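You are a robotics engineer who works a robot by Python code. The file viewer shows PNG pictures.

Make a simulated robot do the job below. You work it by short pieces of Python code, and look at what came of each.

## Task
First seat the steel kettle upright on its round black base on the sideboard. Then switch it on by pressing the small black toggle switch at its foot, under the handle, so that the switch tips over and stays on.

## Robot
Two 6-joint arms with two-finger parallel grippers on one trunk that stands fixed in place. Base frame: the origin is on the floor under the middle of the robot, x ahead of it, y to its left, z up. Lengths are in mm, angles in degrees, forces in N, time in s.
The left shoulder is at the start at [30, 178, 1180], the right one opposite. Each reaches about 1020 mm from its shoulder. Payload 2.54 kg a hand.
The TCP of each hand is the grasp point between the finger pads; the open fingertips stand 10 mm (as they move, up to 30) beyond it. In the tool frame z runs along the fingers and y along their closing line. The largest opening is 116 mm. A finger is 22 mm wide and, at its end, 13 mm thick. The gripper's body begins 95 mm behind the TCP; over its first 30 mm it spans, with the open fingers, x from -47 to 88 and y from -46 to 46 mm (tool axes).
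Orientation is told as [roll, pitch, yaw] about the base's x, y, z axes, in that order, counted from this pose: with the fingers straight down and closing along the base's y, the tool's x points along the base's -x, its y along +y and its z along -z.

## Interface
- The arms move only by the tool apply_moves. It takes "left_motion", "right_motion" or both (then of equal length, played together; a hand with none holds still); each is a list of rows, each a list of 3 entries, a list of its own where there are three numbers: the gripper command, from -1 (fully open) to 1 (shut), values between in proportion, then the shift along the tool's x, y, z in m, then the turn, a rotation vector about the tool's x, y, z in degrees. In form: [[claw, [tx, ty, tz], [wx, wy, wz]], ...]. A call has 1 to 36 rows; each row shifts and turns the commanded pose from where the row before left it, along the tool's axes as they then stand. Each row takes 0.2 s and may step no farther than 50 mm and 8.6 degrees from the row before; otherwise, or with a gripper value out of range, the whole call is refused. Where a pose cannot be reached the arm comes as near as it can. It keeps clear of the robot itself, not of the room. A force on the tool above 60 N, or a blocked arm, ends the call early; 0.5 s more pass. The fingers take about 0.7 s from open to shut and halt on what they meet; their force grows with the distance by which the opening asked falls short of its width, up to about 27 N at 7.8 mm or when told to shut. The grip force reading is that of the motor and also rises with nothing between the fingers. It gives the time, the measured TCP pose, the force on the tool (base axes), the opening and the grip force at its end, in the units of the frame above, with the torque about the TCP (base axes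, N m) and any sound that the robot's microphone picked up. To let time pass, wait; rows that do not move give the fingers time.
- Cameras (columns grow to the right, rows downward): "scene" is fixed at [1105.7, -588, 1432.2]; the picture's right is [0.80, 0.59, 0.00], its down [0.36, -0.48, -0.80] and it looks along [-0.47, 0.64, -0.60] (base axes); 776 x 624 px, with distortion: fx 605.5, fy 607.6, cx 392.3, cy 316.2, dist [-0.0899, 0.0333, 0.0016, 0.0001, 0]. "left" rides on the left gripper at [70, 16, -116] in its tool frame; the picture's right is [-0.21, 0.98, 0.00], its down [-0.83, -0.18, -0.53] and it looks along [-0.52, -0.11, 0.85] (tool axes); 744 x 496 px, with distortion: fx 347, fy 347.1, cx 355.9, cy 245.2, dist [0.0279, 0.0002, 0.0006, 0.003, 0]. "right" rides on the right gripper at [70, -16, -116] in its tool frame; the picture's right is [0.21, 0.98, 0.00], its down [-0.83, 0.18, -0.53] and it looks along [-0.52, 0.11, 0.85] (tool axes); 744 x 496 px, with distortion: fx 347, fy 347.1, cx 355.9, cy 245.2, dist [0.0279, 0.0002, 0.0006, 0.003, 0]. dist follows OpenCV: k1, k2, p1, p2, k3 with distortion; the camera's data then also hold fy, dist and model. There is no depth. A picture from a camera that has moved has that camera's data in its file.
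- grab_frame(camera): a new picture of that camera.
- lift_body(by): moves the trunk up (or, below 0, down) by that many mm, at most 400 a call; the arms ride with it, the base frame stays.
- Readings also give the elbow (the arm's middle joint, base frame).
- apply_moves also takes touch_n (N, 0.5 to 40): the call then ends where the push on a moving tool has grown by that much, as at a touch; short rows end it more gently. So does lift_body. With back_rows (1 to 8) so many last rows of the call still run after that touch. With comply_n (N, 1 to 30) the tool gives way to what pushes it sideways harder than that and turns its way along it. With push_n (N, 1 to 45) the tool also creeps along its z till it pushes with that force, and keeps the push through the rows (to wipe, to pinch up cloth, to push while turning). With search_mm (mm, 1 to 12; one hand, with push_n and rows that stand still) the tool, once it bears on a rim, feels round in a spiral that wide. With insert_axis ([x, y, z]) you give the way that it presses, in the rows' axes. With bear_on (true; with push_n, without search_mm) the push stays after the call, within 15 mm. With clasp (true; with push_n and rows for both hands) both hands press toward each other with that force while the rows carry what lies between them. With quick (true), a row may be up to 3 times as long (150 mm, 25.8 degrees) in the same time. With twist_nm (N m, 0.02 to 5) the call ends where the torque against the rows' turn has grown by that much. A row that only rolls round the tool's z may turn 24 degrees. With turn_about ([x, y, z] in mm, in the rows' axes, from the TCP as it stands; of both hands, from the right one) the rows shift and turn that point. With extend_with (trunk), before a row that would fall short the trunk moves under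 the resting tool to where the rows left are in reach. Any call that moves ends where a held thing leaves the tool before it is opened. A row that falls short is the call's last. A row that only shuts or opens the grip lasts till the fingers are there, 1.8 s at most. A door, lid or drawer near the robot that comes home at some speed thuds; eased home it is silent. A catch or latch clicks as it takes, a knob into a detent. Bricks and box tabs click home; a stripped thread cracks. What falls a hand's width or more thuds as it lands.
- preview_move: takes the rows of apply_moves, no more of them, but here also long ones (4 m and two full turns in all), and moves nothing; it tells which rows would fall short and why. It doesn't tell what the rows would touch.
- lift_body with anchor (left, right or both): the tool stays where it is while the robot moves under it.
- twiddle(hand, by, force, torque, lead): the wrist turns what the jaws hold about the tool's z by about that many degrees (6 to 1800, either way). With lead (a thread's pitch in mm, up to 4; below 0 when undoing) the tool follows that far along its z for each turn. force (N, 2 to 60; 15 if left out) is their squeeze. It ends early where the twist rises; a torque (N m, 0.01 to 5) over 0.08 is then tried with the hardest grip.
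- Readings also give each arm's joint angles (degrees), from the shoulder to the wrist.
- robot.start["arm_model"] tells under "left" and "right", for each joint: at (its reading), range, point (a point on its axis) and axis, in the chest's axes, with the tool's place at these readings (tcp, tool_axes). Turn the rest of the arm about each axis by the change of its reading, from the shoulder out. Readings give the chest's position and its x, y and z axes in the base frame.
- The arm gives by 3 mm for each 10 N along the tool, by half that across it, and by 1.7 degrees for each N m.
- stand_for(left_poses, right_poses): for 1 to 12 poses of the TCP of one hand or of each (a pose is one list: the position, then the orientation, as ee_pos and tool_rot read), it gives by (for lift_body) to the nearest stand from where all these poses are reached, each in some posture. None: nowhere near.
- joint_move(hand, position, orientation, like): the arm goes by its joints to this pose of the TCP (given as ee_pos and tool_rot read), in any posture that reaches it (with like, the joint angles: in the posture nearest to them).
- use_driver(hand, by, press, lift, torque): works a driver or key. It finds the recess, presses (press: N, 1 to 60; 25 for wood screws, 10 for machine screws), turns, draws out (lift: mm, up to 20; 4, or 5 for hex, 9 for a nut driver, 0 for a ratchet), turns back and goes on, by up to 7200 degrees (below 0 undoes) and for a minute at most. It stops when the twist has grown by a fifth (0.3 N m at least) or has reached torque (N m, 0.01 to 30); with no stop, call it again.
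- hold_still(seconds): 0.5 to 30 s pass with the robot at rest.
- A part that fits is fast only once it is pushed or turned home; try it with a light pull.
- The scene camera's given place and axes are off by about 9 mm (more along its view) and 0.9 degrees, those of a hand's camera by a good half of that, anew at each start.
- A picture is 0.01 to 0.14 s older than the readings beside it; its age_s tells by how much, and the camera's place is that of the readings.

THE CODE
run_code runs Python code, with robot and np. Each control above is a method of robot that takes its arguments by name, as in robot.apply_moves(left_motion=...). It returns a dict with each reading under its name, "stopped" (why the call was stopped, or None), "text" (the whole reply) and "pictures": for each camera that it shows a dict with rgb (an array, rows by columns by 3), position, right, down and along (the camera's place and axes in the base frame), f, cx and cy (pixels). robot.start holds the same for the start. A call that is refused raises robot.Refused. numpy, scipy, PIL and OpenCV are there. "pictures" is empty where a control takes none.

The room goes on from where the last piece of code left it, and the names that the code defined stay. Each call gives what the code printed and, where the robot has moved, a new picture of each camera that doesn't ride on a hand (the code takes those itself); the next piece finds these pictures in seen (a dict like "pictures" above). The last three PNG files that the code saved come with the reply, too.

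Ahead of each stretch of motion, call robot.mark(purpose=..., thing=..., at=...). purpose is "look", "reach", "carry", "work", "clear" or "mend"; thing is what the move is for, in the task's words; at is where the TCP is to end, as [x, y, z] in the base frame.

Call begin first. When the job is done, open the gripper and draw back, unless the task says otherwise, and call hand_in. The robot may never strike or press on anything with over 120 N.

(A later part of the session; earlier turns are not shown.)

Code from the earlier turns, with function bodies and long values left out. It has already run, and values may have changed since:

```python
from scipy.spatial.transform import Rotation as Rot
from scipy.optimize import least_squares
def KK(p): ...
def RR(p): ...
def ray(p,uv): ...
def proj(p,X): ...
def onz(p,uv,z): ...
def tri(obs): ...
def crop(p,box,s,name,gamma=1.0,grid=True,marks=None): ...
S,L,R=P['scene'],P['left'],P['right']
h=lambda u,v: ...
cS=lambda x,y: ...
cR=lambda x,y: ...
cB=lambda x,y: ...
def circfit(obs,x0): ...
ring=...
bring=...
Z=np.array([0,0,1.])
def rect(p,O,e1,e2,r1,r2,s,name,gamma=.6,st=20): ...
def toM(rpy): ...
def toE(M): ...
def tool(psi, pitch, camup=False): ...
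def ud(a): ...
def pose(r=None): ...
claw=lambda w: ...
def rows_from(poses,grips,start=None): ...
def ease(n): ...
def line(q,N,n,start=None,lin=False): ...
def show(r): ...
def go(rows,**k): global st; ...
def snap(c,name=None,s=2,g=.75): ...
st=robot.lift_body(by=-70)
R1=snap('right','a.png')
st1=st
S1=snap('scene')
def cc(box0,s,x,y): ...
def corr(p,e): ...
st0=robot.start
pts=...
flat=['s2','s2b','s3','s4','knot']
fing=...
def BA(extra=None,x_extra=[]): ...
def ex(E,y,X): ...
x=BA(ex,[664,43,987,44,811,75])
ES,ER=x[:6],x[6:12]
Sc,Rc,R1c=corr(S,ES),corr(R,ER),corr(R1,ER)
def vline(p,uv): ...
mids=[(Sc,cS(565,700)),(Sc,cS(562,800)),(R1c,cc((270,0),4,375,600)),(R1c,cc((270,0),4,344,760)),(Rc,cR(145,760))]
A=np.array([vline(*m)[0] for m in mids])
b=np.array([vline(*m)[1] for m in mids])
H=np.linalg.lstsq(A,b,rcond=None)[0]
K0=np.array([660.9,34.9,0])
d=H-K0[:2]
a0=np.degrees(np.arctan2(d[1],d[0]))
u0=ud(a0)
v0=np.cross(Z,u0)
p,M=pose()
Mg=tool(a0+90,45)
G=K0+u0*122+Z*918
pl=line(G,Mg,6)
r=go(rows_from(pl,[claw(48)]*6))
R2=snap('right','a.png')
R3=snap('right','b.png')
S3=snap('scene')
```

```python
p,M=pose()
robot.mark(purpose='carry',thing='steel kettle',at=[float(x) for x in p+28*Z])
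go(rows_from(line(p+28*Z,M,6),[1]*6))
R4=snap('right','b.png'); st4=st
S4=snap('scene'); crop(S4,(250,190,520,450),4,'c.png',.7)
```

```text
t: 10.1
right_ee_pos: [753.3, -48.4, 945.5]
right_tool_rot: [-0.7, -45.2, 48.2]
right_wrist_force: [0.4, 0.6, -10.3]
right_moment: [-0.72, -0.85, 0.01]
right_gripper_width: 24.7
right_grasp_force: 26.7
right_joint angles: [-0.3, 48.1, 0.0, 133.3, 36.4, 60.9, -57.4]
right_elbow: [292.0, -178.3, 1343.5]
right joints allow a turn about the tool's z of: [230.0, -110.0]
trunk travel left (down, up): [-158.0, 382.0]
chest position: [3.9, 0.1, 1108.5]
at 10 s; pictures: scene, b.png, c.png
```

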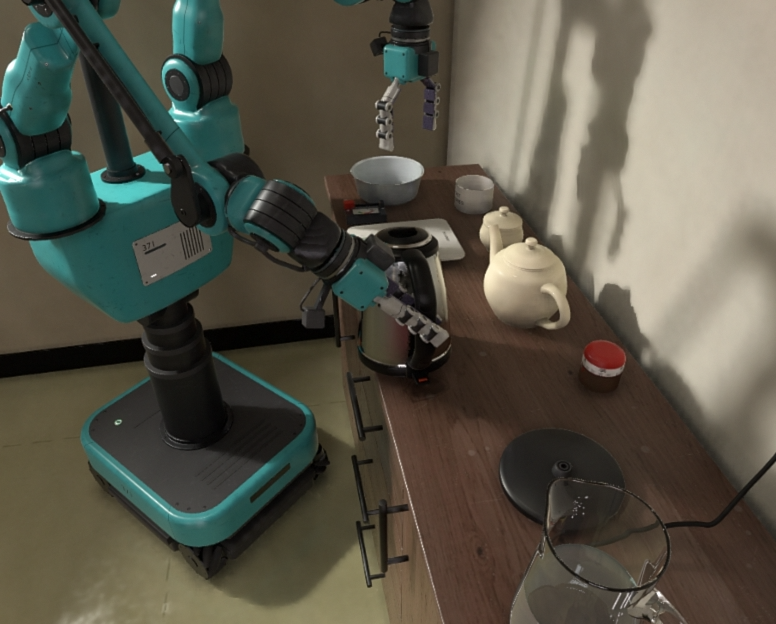

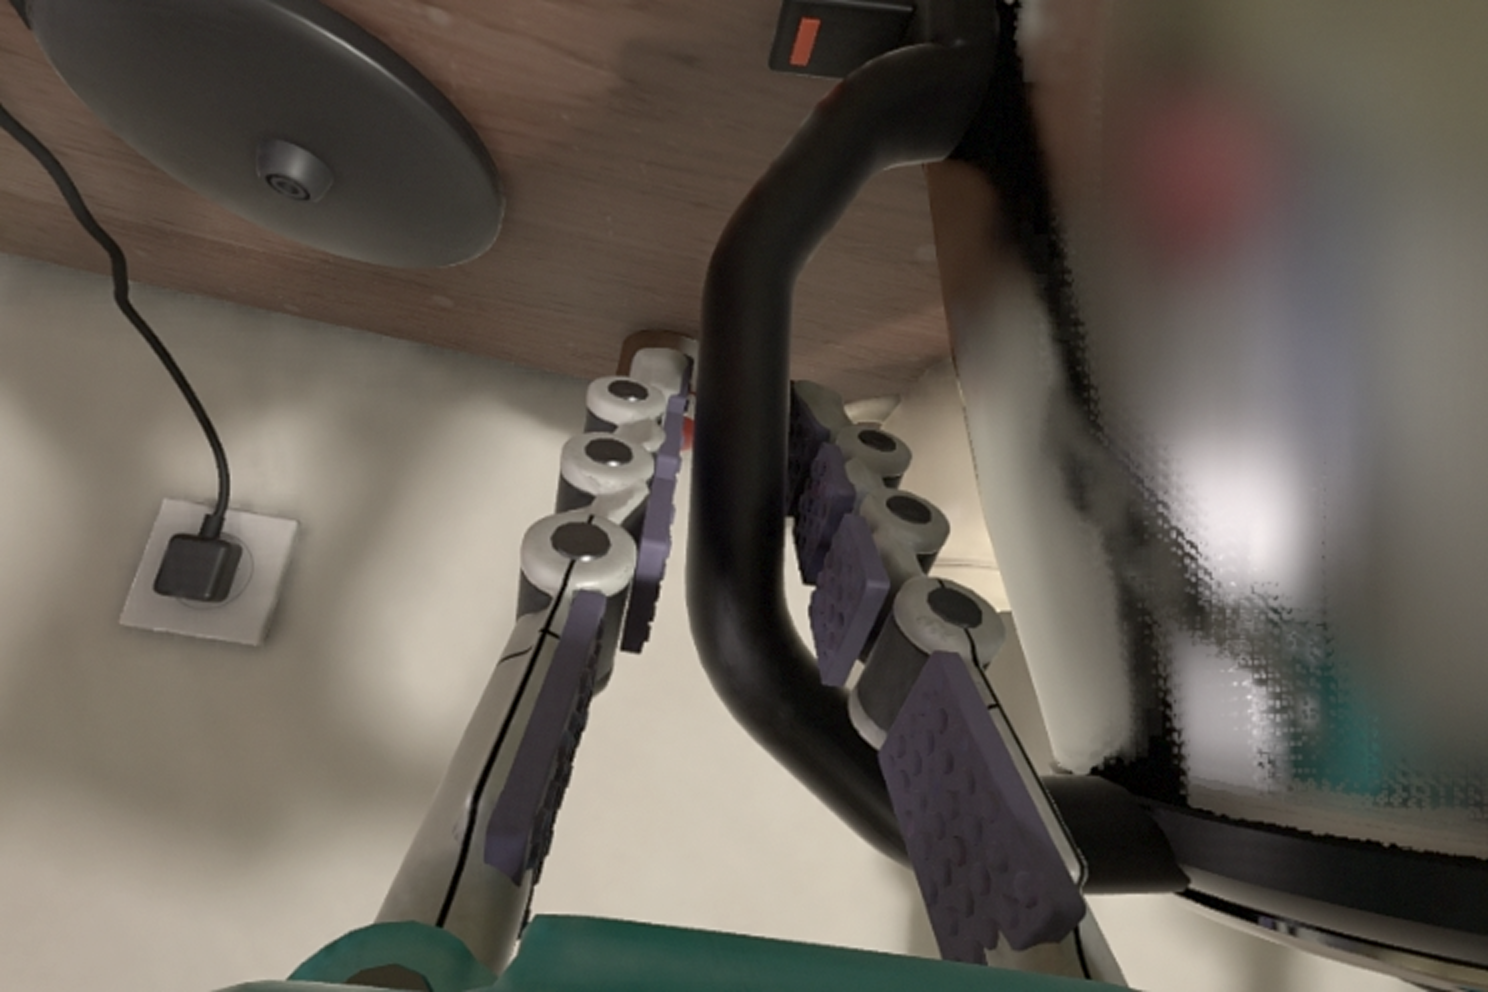

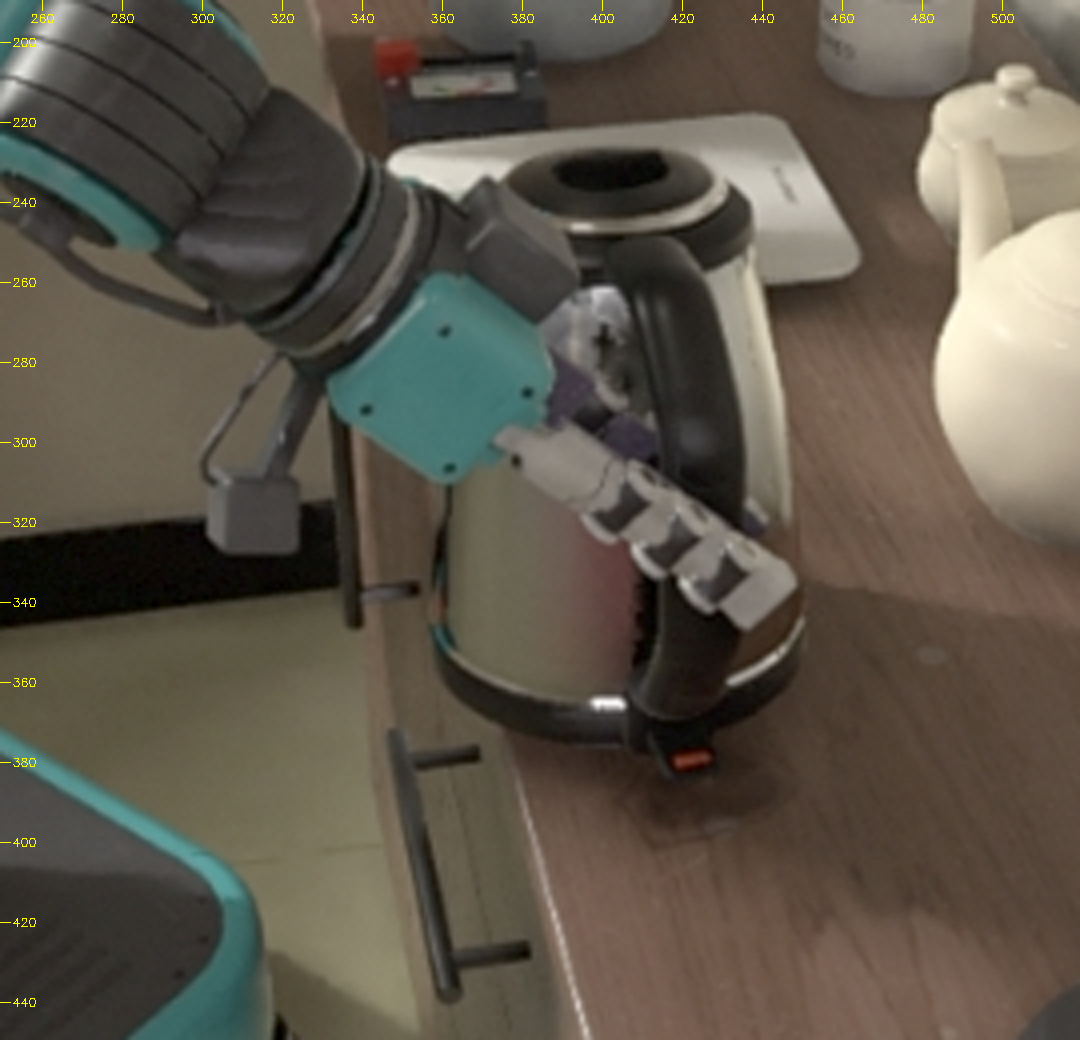

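```python
from scipy.ndimage import map_coordinates, gaussian_filter
c4=lambda x,y:cc((250,190),4,x,y)
print('lamp3',*tri([(Sc,c4(680,780)),(corr(R3,ER),h(852,65))]))
print('lamp4',*tri([(Sc,c4(691,759)),(corr(R4,ER),h(805,42))]))
for Rn,uv in ((R2,h(259,245)),(R3,h(256,249)),(R4,h(288,187))): print('nub',*tri([(Sc,cB(417,279)),(corr(Rn,ER),uv)]))
crop(S4,(340,210,480,400),7,'a.png',.6)
crop(S3,(340,210,480,400),7,'b.png',.6)
L4=snap('left','c.png')
```

```text
lamp3 [741.98 -38.68 819.28] [array([ 0.1, -0.2]), array([-0.2, -0.9])]
lamp4 [752.96 -48.88 842.95] [array([ 0.1, -0.1]), array([-0.1, -0.5])]
nub [978.96 -63.23 828.78] [array([-0.1,  0.2]), array([0.2, 0.4])]
nub [978.89 -62.42 828.75] [array([ 0.1, -0.2]), array([-0.3, -0.4])]
nub [978.7  -61.66 827.73] [array([ 0.1, -0.1]), array([-0.1, -0.3])]
at 10 s; pictures: a.png, b.png, c.png
```

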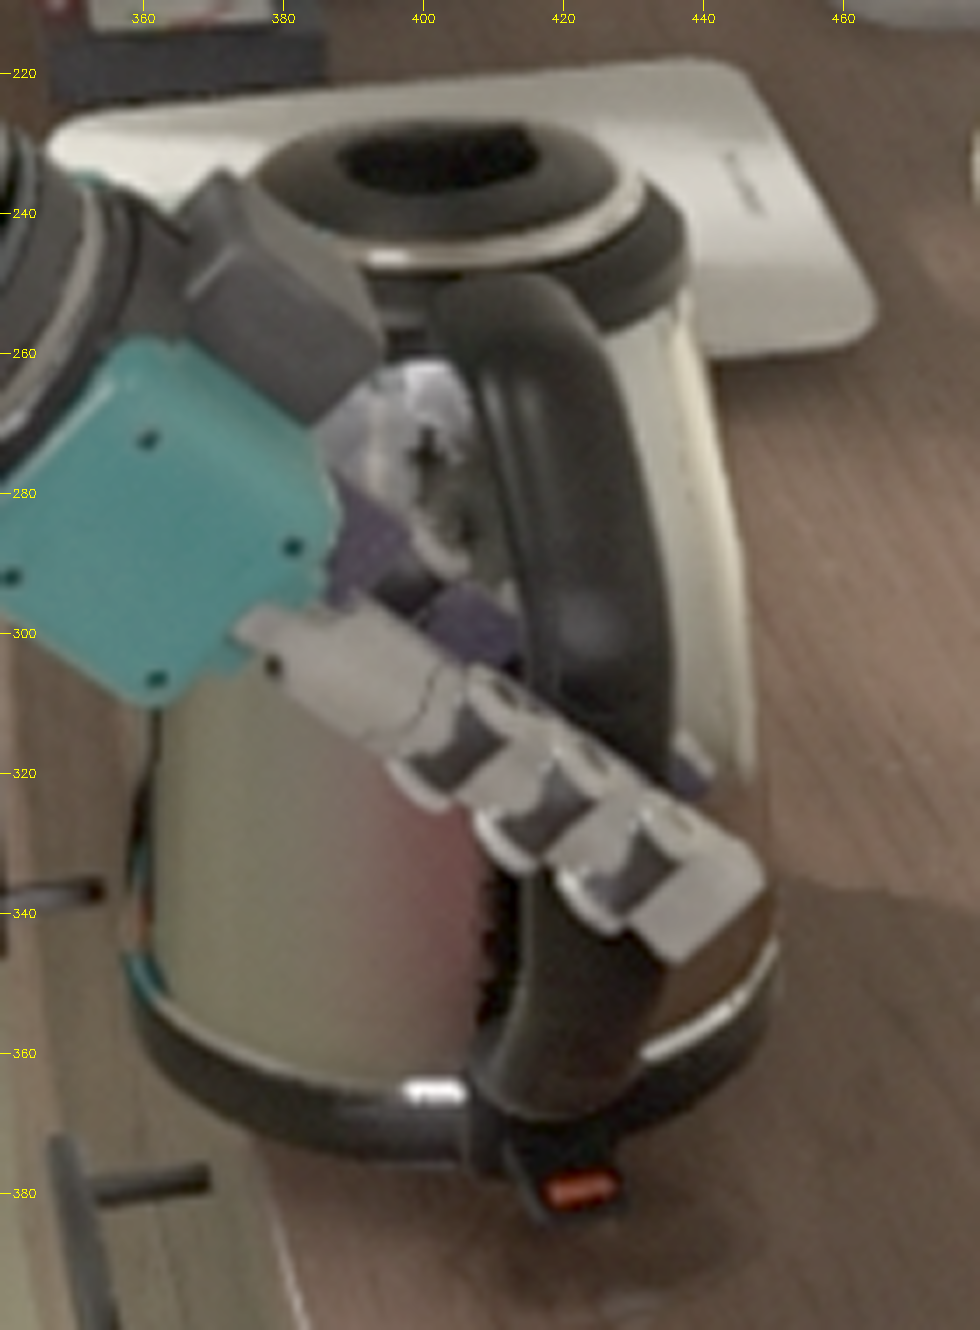

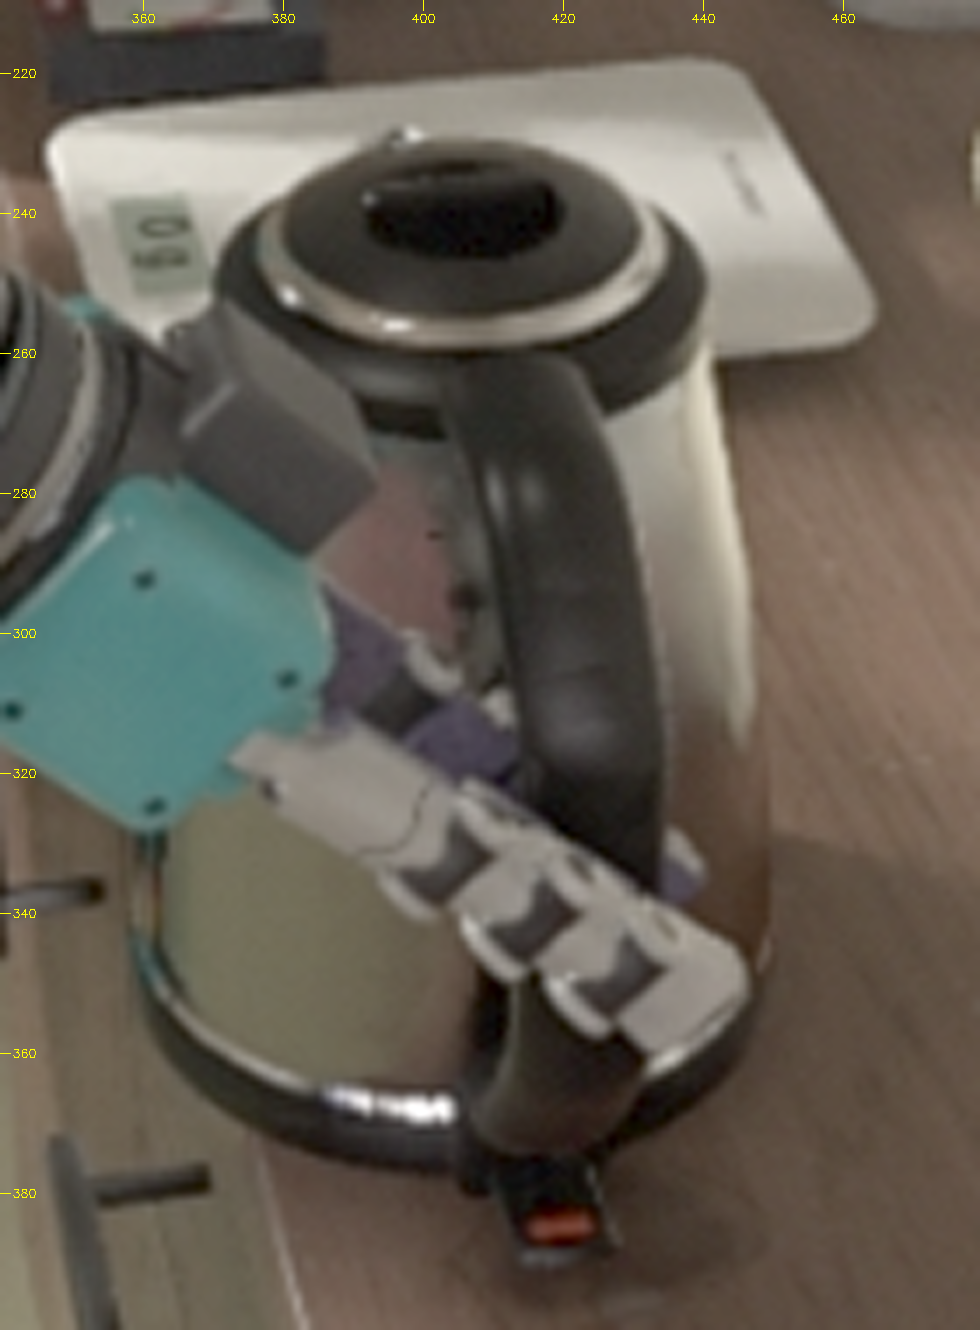

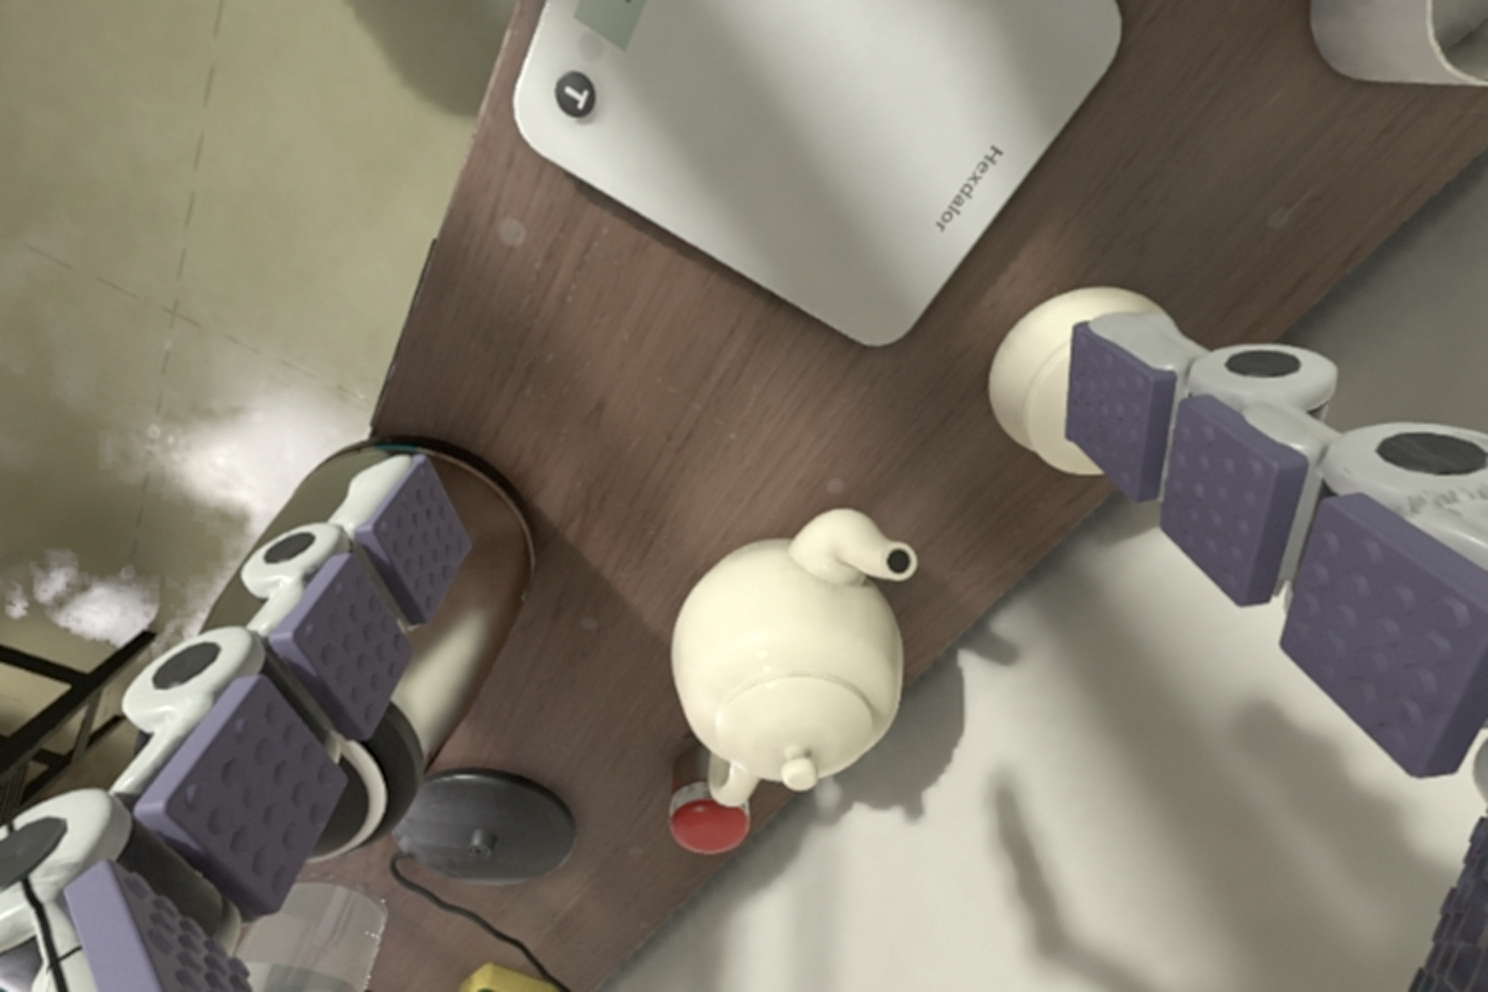

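```python
p,M=pose()
N=Rot.from_rotvec(v0*6.5,degrees=True).as_matrix()@M
print(Rot.from_rotvec(v0*6.5,degrees=True).apply(-u0))
robot.mark(purpose='carry',thing='steel kettle',at=[float(x) for x in p+8*Z])
go(rows_from(line(p+8*Z+u0*8,N,6),[1]*6))
R5=snap('right','b.png'); st5=st
S5=snap('scene'); crop(S5,(340,200,480,390),7,'a.png',.6)
```

```text
[-0.74  0.67  0.11]
t: 12.1
right_ee_pos: [758.4, -52.1, 952.7]
right_tool_rot: [9.0, -45.0, 41.7]
right_wrist_force: [-0.5, -0.1, -11.2]
right_moment: [-0.74, -0.92, -0.02]
right_gripper_width: 26.0
right_grasp_force: 26.5
right_joint angles: [1.5, 49.9, 0.0, 129.8, 40.3, 66.0, -55.8]
right_elbow: [299.0, -183.1, 1338.4]
right joints allow a turn about the tool's z of: [220.0, -110.0]
trunk travel left (down, up): [-158.0, 382.0]
chest position: [4.0, 0.1, 1108.5]
at 12 s; pictures: scene, b.png, a.png
```

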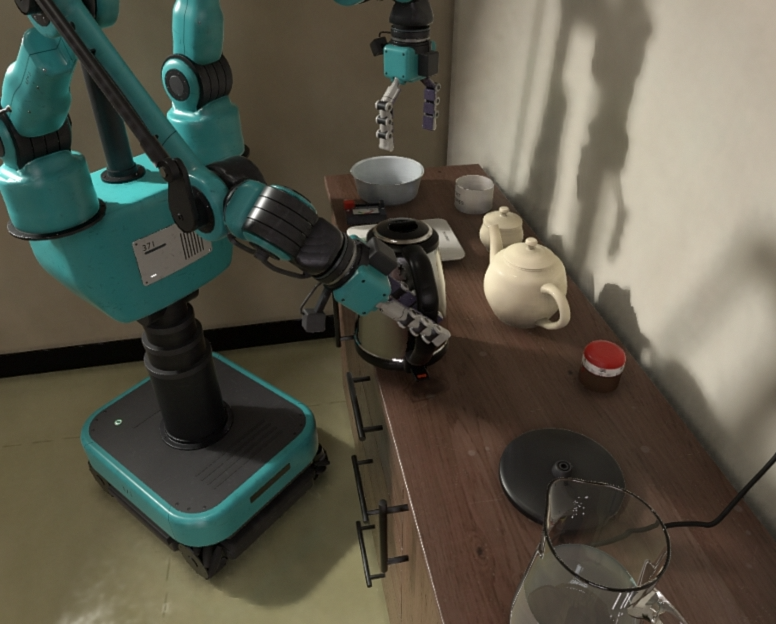

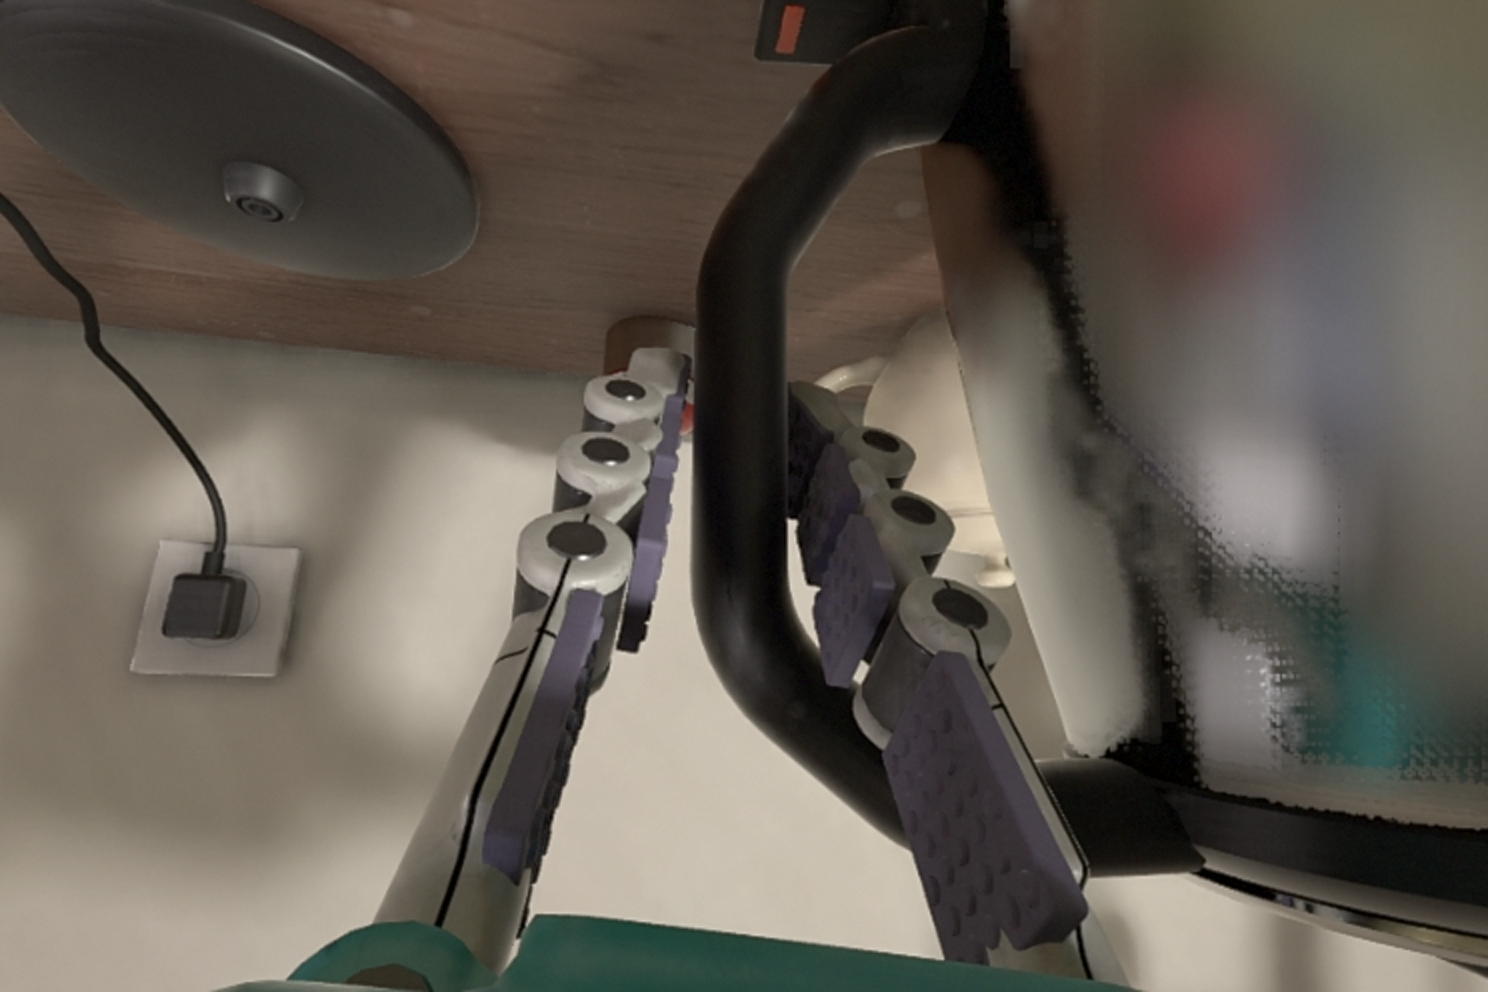

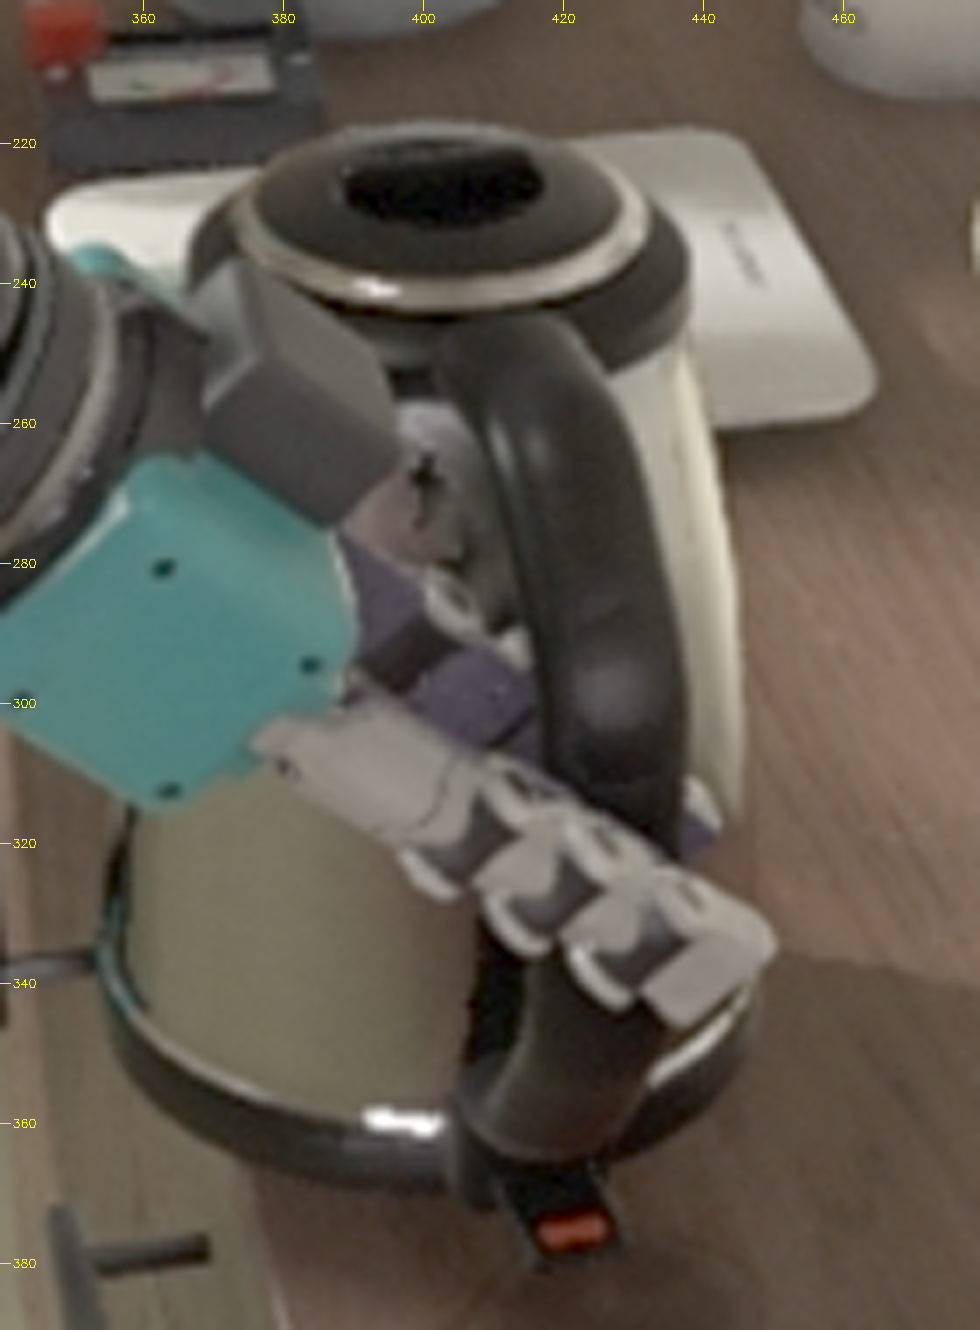

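```python
TZ=802.
def kfit(items,x0):
    # x = bottom centre(3), yaw, tilt about u, tilt about v
    def T(x): return x[:3],Rot.from_euler('z',x[3],degrees=True).as_matrix()@Rot.from_rotvec([x[4],x[5],0],degrees=True).as_matrix()
    def f(x):
        t,Q=T(x);res=[]
        for kind,p,uv,par in items:
            o,d=ray(p,uv);o=Q.T@(o-t);d=Q.T@d
            if kind=='pt':
                w=np.array(par)-o;res+=list(w-d*(w@d))
            elif kind=='circ':
                X=o+d*(par[1]-o[2])/d[2];res.append((np.hypot(*X[:2])-par[0])*.7)
            elif kind=='bar':
                n=np.cross(d,Z);n/=np.linalg.norm(n);res.append(n@(np.array([par[0],par[1],0])-o))
        return np.array(res)
    s=least_squares(f,x0);print('fit',s.x,'res',s.fun.round(1));return s.x,T(s.x)
LAMP=(109.4,.3,17);RING=(41.5,193.5);BR=(74.4,19.6)
c7=lambda x,y:cc((340,210),7,x,y)
R3c=corr(R3,ER)
o,d=ray(Sc,c7(464,214)); s_=((K0-o)[:2]@d[:2])/(d[:2]@d[:2]); X=o+d*s_; LID=((X-K0)@u0,(X-K0)@v0,X[2]-TZ);print(LID)
it=[('pt',Sc,c7(561,1226),LAMP),('pt',R3c,h(852,65),LAMP),('pt',Sc,c7(464,214),LID)]+[('circ',Sc,c7(*q),RING) for q in [(268,250),(292,298),(395,325),(480,331),(580,311),(640,275),(655,240)]]+[('circ',Sc,c7(*q),BR) for q in [(148,970),(215,1050),(340,1100),(430,1110),(670,1060),(715,1035)]]+[('bar',R3c,h(*q),(122,0)) for q in [(760,320),(742,430),(722,560)]]
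x3,_=kfit(it,[*K0[:2],TZ,a0,0,0])
c7=lambda x,y:cc((340,200),7,x,y)
R5c=corr(R5,ER)
it=[('pt',Sc,c7(572,1229),LAMP),('pt',R5c,h(789,29),LAMP),('pt',Sc,c7(441,186),LID)]+[('circ',Sc,c7(*q),RING) for q in [(246,215),(290,265),(378,289),(460,294),(560,275),(620,245),(635,212)]]+[('circ',Sc,c7(*q),BR) for q in [(110,970),(180,1055),(290,1103),(405,1122),(670,1065),(720,1030)]]+[('bar',R5c,h(*q),(122,0)) for q in [(741,310),(739,430),(739,550)]]
x5,T5=kfit(it,[*K0[:2],TZ+25,a0,0,0])
r=robot.grab_frame(camera='right'); print(r['text'][:200]); R5b=r['pictures']['right']
def lampc(p):
    a=p['rgb'].astype(float); m=(a[...,0]>1.7*a[...,1])&(a[...,0]>90); m[120:]=0
    ys,xs=np.nonzero(m); return np.array([xs.mean(),ys.mean()]),m.sum()
print(lampc(R3),lampc(R4),lampc(R5),lampc(R5b))
```

```text
(np.float64(0.1121907755442345), np.float64(0.5050279496406256), np.float64(198.58571789945836))
fit [662.12  33.86 801.76 -42.68   0.1   -0.99] res [-0.5 -0.2  0.5  1.1  0.3  0.  -0.4 -0.6  0.6 -1.2  1.3 -0.9 -0.5 -0.7 -0.4 -0.5 -0.4  0.8  0.4 -0.2 -0.3  0.6  0.4 -0.3 -0.9]
fit [668.2   16.84 828.63 -39.52  -0.94  -3.96] res [-0.6 -0.3  0.7  0.2  0.3  0.2 -0.3  0.1  0.8 -1.7 -0.4 -0.2  0.2 -0.7 -0.6 -1.2 -0.5  0.1  0.2  0.4 -0.3 -0.1  0.8 -0.2 -0.7]
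taken
code15:31: RuntimeWarning: Mean of empty slice.
  ys,xs=np.nonzero(m); return np.array([xs.mean(),ys.mean()]),m.sum()
numpy/_core/_methods.py:144: RuntimeWarning: invalid value encountered in scalar divide
  ret = ret.dtype.type(ret / rcount)
(array([426.5,  22. ]), np.int64(2)) (array([401.93,  20.11]), np.int64(168)) (array([393.67,   7.8 ]), np.int64(15)) (array([nan, nan]), np.int64(0))
at 12 s; pictures: none, as the robot has not moved
```

```python
def lampc(p,box=(340,0,470,70)):
    a=gaussian_filter(p['rgb'].astype(float),(.7,.7,0))[box[1]:box[3],box[0]:box[2]]; w=a[...,0]-a[...,1]; m=w>0.7*w.max()
    ys,xs=np.nonzero(m); return np.array([xs.mean()+box[0],ys.mean()+box[1]]),m.sum()
print(lampc(R3),lampc(R4),lampc(R5),lampc(R5b),R5['position'],R5b['position'])
def kT(x): return np.array(x[:3],float),Rot.from_euler('z',x[3],degrees=True).as_matrix()@Rot.from_rotvec([x[4],x[5],0],degrees=True).as_matrix()
bias=x3-np.array([*K0[:2],TZ,a0,0,0])
xk=x5-bias; tk,Qk=kT(xk); p,M=pose()
rel_p=Qk.T@(p-tk); rel_M=Qk.T@M; print(xk,rel_p)
def tcp_for(x):
    t,Q=kT(x); return t+Q@rel_p,Q@rel_M
B0=np.array([978.8,-62.6,0])
xe=np.array([B0[0],B0[1],TZ+27+22,-118,0,-1.0])
n=20; s=ease(n); pl=[]
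for i,si in enumerate(s):
    x=xk+(xe-xk)*si; t=min(1,(i+1)/8); x[2]=xk[2]+(xe[2]-xk[2])*(t*t*(3-2*t))+12*np.sin(np.pi*(i+1)/n)**2
    x[1]+=25*np.sin(np.pi*si)
    pl.append(tcp_for(x)); print(x,pl[-1][0])
rows=rows_from(pl,[1]*n)
print(max(np.linalg.norm(r[1]) for r in rows),max(np.linalg.norm(r[2]) for r in rows))
xd=xe.copy(); xd[2]=TZ+5
print(robot.preview_move(right_motion=rows_from(pl+[tcp_for(xd)],[1]*(n+1)))['text'])
```

```text
(array([425.62,  31.73]), np.int64(148)) (array([401.98,  19.73]), np.int64(151)) (array([394.42,  13.14]), np.int64(154)) (array([394.36,  13.3 ]), np.int64(157)) [ 684.4 -162.2  982.8] [ 684.4 -162.2  982.8]
[666.98  17.87 828.87 -39.13  -1.05  -2.97] [121.33   1.2  117.74]
[669.24  17.86 830.12 -39.7   -1.04  -2.95] [759.97 -53.06 953.92]
[675.71  17.82 833.47 -41.34  -1.02  -2.91] [764.41 -55.75 957.19]
[685.92  17.73 838.35 -43.92  -0.98  -2.85] [771.27 -59.92 961.94]
[699.41  17.53 844.08 -47.33  -0.94  -2.76] [780.04 -65.26 967.5 ]
[715.7   17.08 850.   -51.45  -0.88  -2.66] [790.22 -71.53 973.22]
[734.33  16.18 855.4  -56.16  -0.82  -2.54] [801.35 -78.53 978.38]
[754.84  14.55 859.58 -61.35  -0.75  -2.41] [813.02 -86.15 982.3 ]
[776.74  11.89 861.85 -66.89  -0.68  -2.28] [824.9  -94.29 984.3 ]
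[799.58   7.97 862.71 -72.67  -0.6   -2.13] [ 836.75 -102.87  984.86]
[822.89   2.64 863.   -78.56  -0.52  -1.98] [ 848.38 -111.77  984.86]
[846.2   -4.06 862.71 -84.46  -0.44  -1.84] [ 859.66 -120.81  984.27]
[869.04 -11.93 861.85 -90.24  -0.37  -1.69] [ 870.52 -129.74  983.12]
[890.95 -20.58 860.53 -95.78  -0.29  -1.55] [ 880.86 -138.25  981.51]
[ 911.45  -29.53  858.85 -100.96   -0.23   -1.43] [ 890.58 -146.05  979.57]
[ 930.08  -38.24  857.   -105.68   -0.16   -1.31] [ 899.51 -152.86  977.48]
[ 946.37  -46.21  855.15 -109.8    -0.11   -1.2 ] [ 907.47 -158.5   975.41]
[ 959.86  -52.97  853.47 -113.21   -0.06   -1.12] [ 914.18 -162.87  973.56]
[ 970.07  -58.15  852.15 -115.79   -0.03   -1.06] [ 919.36 -165.98  972.1 ]
[ 976.54  -61.45  851.29 -117.43   -0.01   -1.01] [ 922.7  -167.84  971.17]
[ 978.8  -62.6  851.  -118.     0.    -1. ] [ 923.87 -168.46  970.84]
0.014643052171768771 5.897456493726241
every row is in reach
at 12 s; pictures: scene
```

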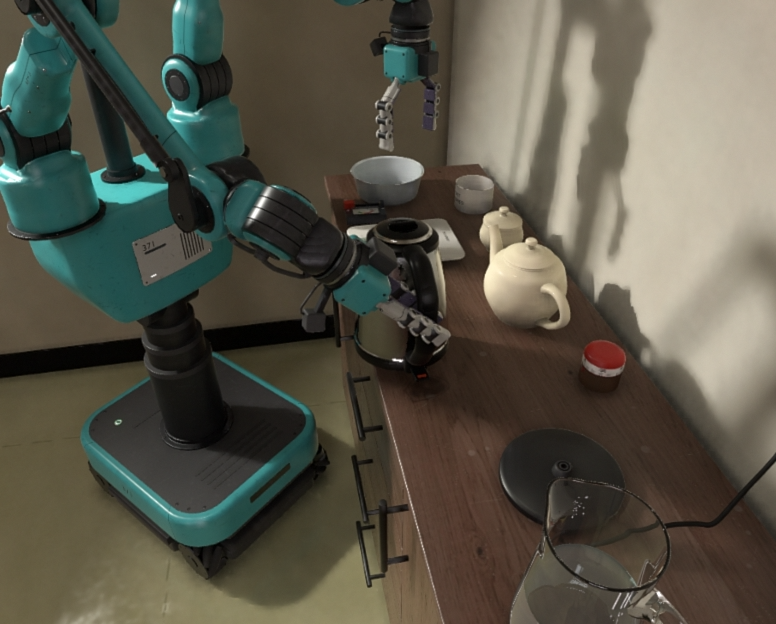

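```python
n=24; s=ease(n); pl=[]
for i,si in enumerate(s):
    x=xk+(xe-xk)*si; t=min(1,(i+1)/11); x[2]=xk[2]+(xe[2]-xk[2])*(t*t*(3-2*t))+6*np.sin(np.pi*(i+1)/n)**2
    x[1]+=15*np.sin(np.pi*si)
    pl.append(tcp_for(x))
robot.mark(purpose='carry',thing='steel kettle',at=[float(x) for x in pl[-1][0]])
go(rows_from(pl,[1]*n))
R6=snap('right','b.png'); st6=st
S6=snap('scene'); crop(S6,(490,270,690,540),5,'a.png',.6)
L6=snap('left'); crop(L6,(140,330,340,496),5,'c.png',.6)
print(lampc(R6))
```

```text
t: 17.5
right_ee_pos: [922.7, -170.1, 971.0]
right_tool_rot: [11.3, -45.5, -38.8]
right_wrist_force: [-0.1, 0.2, -11.2]
right_moment: [-1.01, 0.44, 0.03]
right_gripper_width: 27.5
right_grasp_force: 26.0
right_joint angles: [-6.2, 65.3, 0.0, 110.0, -27.4, 50.5, 50.4]
right_elbow: [350.6, -142.3, 1256.2]
right joints allow a turn about the tool's z of: [120.0, -220.0]
trunk travel left (down, up): [-158.0, 382.0]
chest position: [5.8, -0.3, 1107.2]
(array([386.65,  10.26]), np.int64(172))
at 18 s; pictures: scene, b.png, a.png, c.png
```

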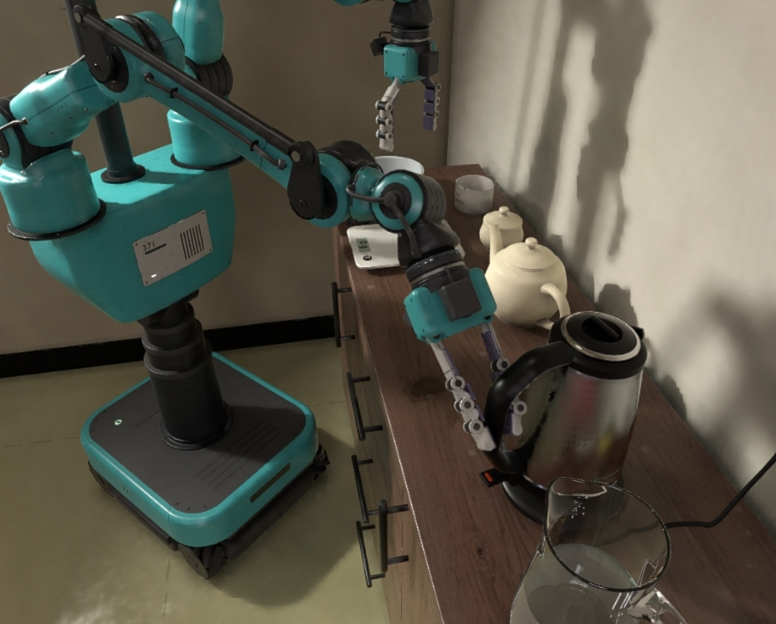

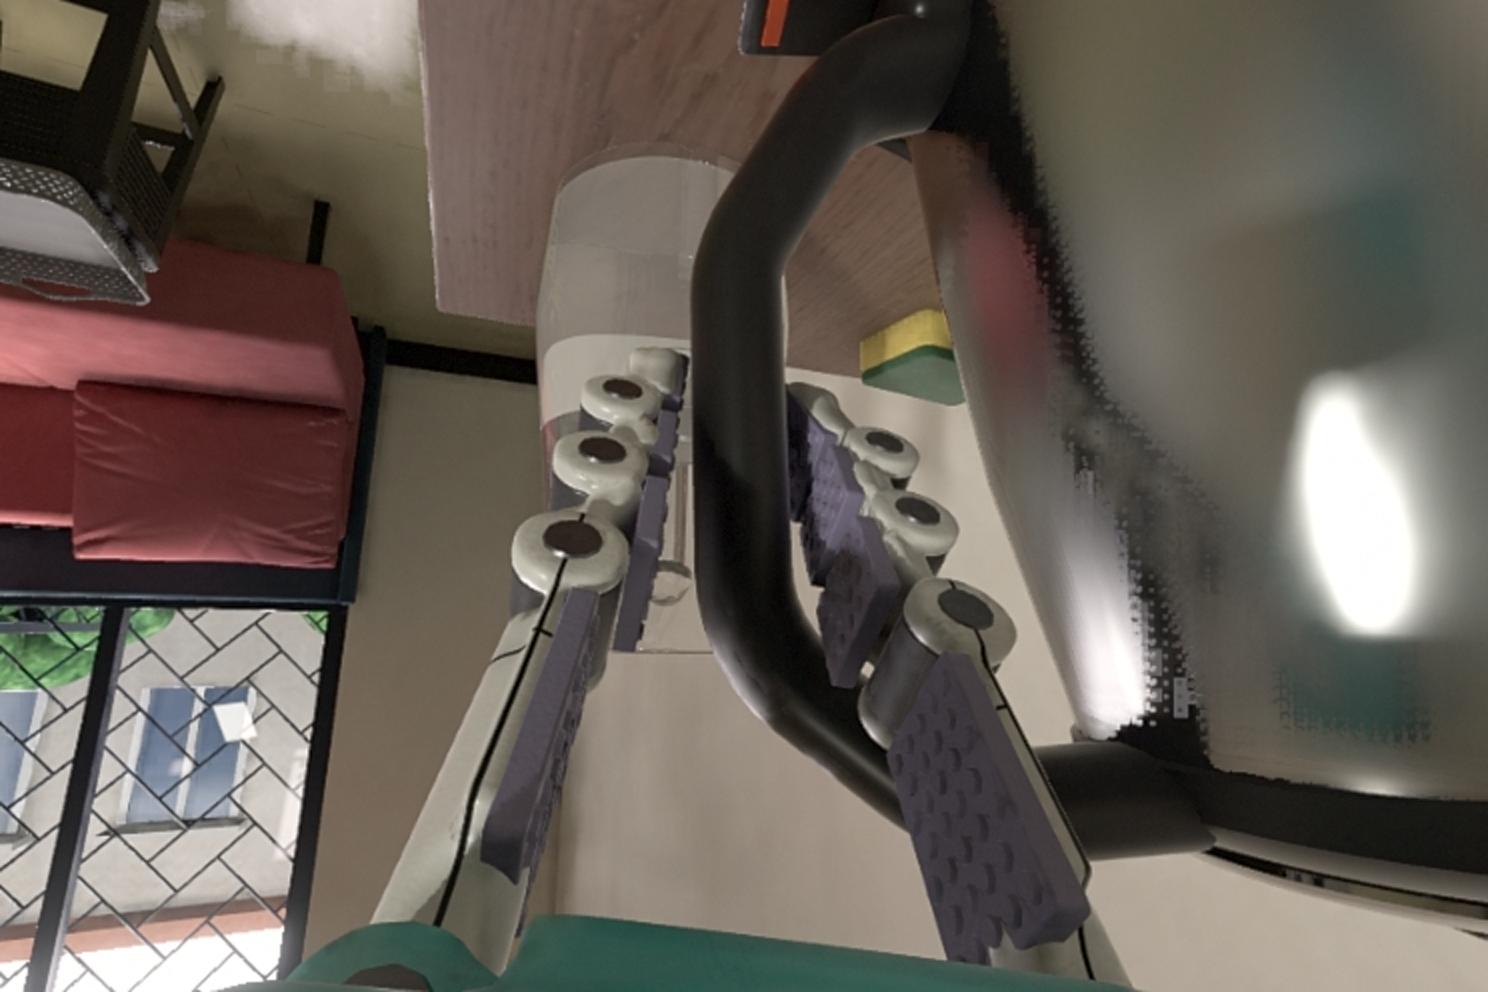

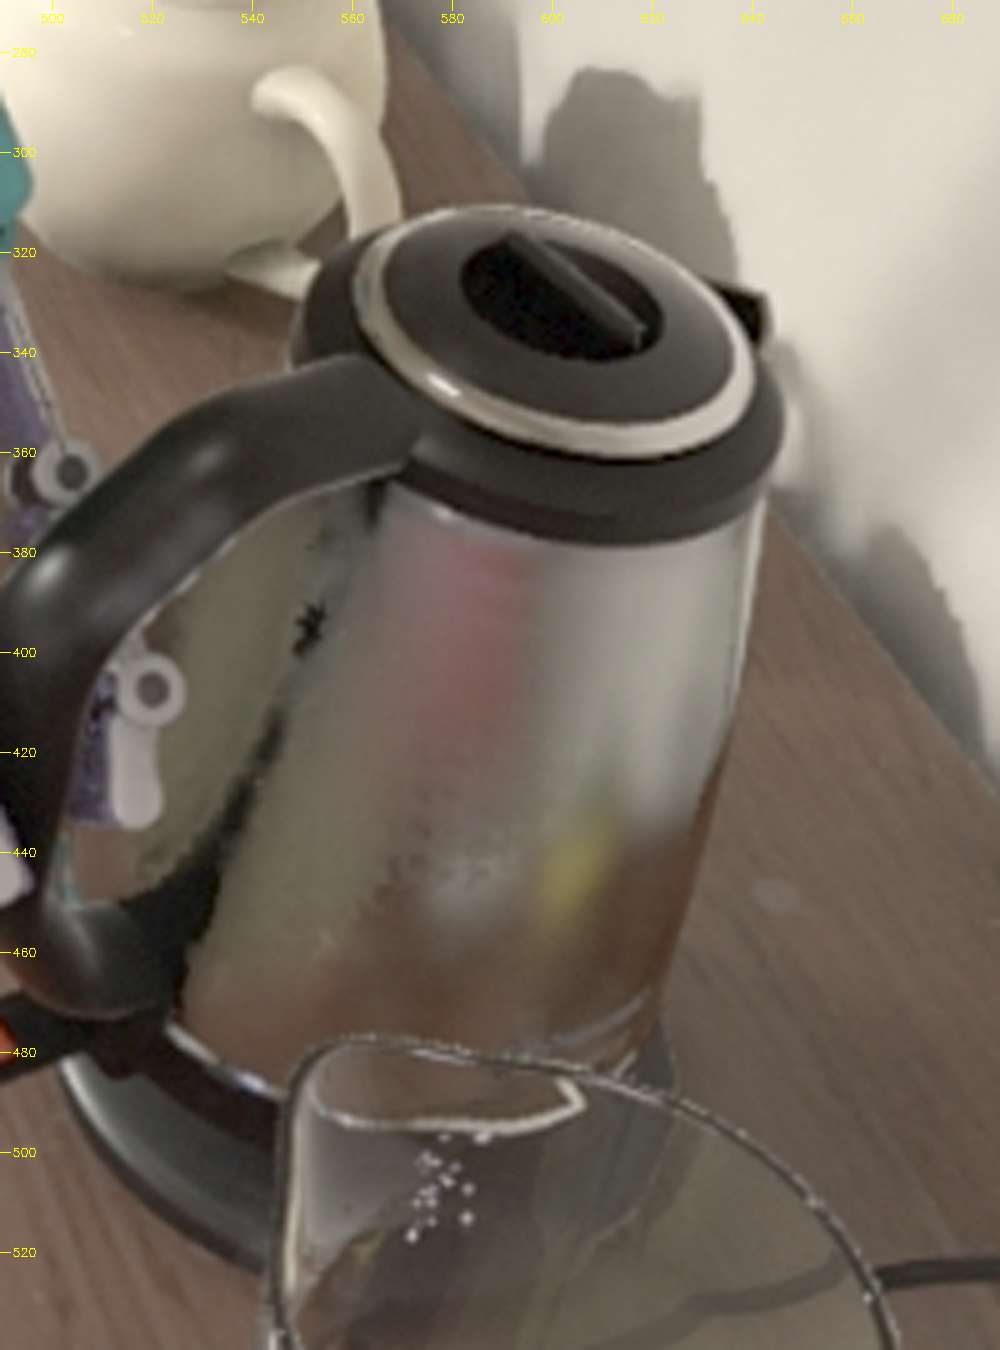

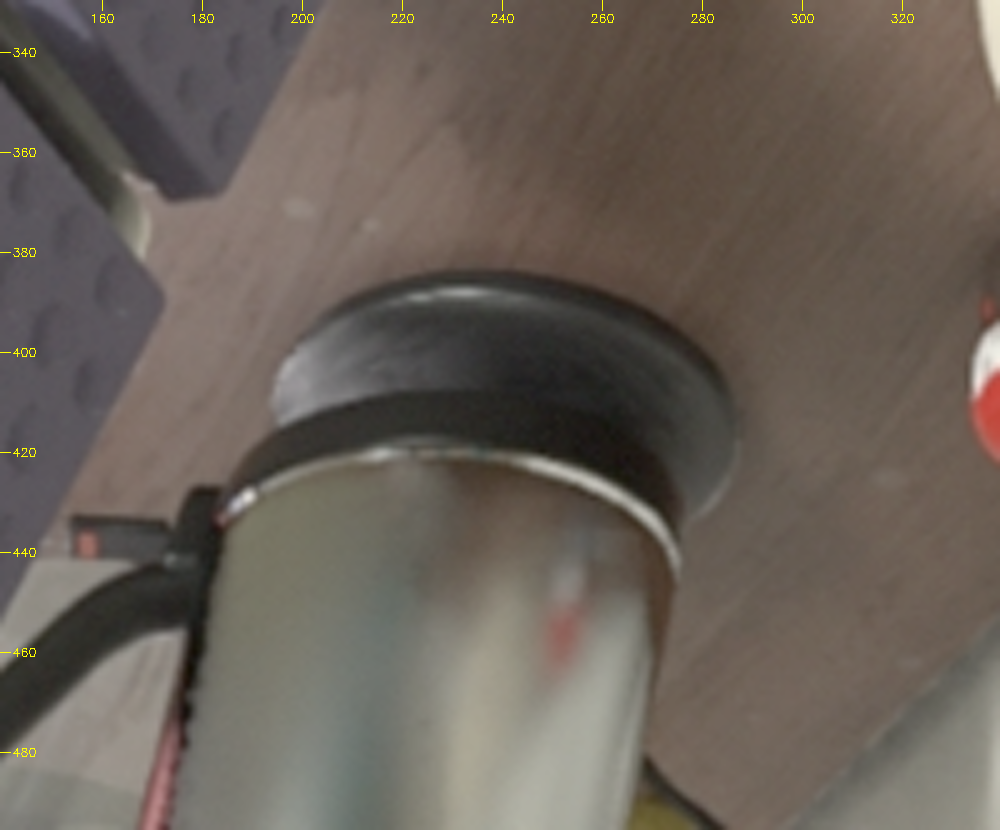

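```python
cL=lambda x,y:cc((140,330),5,x,y)
obsL=[(L6,cL(298,208),[863.5,-91.2,801.7]),(L6,cL(372,226),[876.5,-72.1,801.7]),(L6,cL(885,480),[1053.5,54,801.8]),(L4,h(589,624),[772.1,97.6,801.8]),(L4,h(481,850),[978.8,-62.9,828.9]),(L,cc((100,330),5,748,293),[978.8,-62.9,828.9]),(L,cc((100,330),5,1103,308),[1053.5,54,801.8]),(L,h(601,563),[772.1,97.6,801.8])]
s=least_squares(lambda e:np.r_[e[:3]/3,e[3:]/.3,np.concatenate([(proj(corr(p,e),X)[0]-uv)/.6 for p,uv,X in obsL])],np.zeros(6));EL=s.x;print(EL,s.fun.round(1))
L6c=corr(L6,EL);R6c=corr(R6,ER)
c5=lambda x,y:cc((490,270),5,x,y)
ls=lampc(S6,(475,465,505,490))[0];print(ls)
print('lamp',*tri([(Sc,ls),(R6c,h(774,21)),(L6c,cL(87,543))]))
it=[('pt',Sc,ls,LAMP),('pt',R6c,h(774,21),LAMP),('pt',L6c,cL(87,543),LAMP),('pt',Sc,c5(563,303),LID)]+[('circ',Sc,c5(*q),RING) for q in [(368,290),(395,345),(445,386),(530,425),(620,441),(700,426),(741,380)]]+[('circ',Sc,c5(*q),BR) for q in [(180,1040),(250,1083)]]+[('circ',L6c,cL(*q),BR) for q in [(238,505),(310,467),(390,454),(540,466),(600,489),(655,525)]]+[('bar',R6c,h(*q),(122,0)) for q in [(738,310),(739,430),(743,550)]]
x6,T6=kfit(it,xe)
def circ(x,r,z,n=90):
    t,Q=kT(x);a=np.linspace(0,2*np.pi,n);return t+np.c_[r*np.cos(a),r*np.sin(a),z+0*a]@Q.T
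xb=[*B0[:2],TZ,0,0,0]
C=np.r_[circ(x6,*RING),circ(x6,*BR),circ(x6,72,0),circ(xb,79,12),circ(xb,79,2)]
crop(S6,(470,290,670,540),5,'a.png',.6,marks=proj(Sc,C))
crop(L6,(140,330,340,496),5,'c.png',.6,marks=proj(L6c,C))
C=np.r_[circ(xb,79,12),circ(xb,79,2),circ(xb,12,17,30),circ(xb,9,27,30)]
crop(R2,(0,0,260,170),5,'b.png',.6,marks=proj(corr(R2,ER),C))
```

```text
[-5.71  3.95  5.89  0.02 -0.2  -0.04] [-1.9  1.3  2.   0.1 -0.7 -0.1  1.6 -0.1  0.7 -0.6 -0.1 -1.  -2.2  0.1 -2.6 -0.6  1.6  0.9  0.6  0.3  0.1  1.5]
[488.33 477.21]
lamp [ 923.57 -164.31  868.13] [array([-0.1, -0.4]), array([-2.1,  0.8]), array([ 0.7, -0.2])]
fit [ 977.63  -70.26  845.29 -120.23    0.97   -3.87] res [-0.7 -1.3  1.3  0.2  0.7  0.6 -1.   0.5  0.6 -0.1 -0.3  0.4 -1.2 -1.1 -0.9 -0.2  0.3 -0.4 -1.5  0.2 -0.4  0.6  0.6 -0.6 -0.7 -0.7  0.6  1.2 -0.  -0.6]
at 18 s; pictures: a.png, c.png, b.png
```

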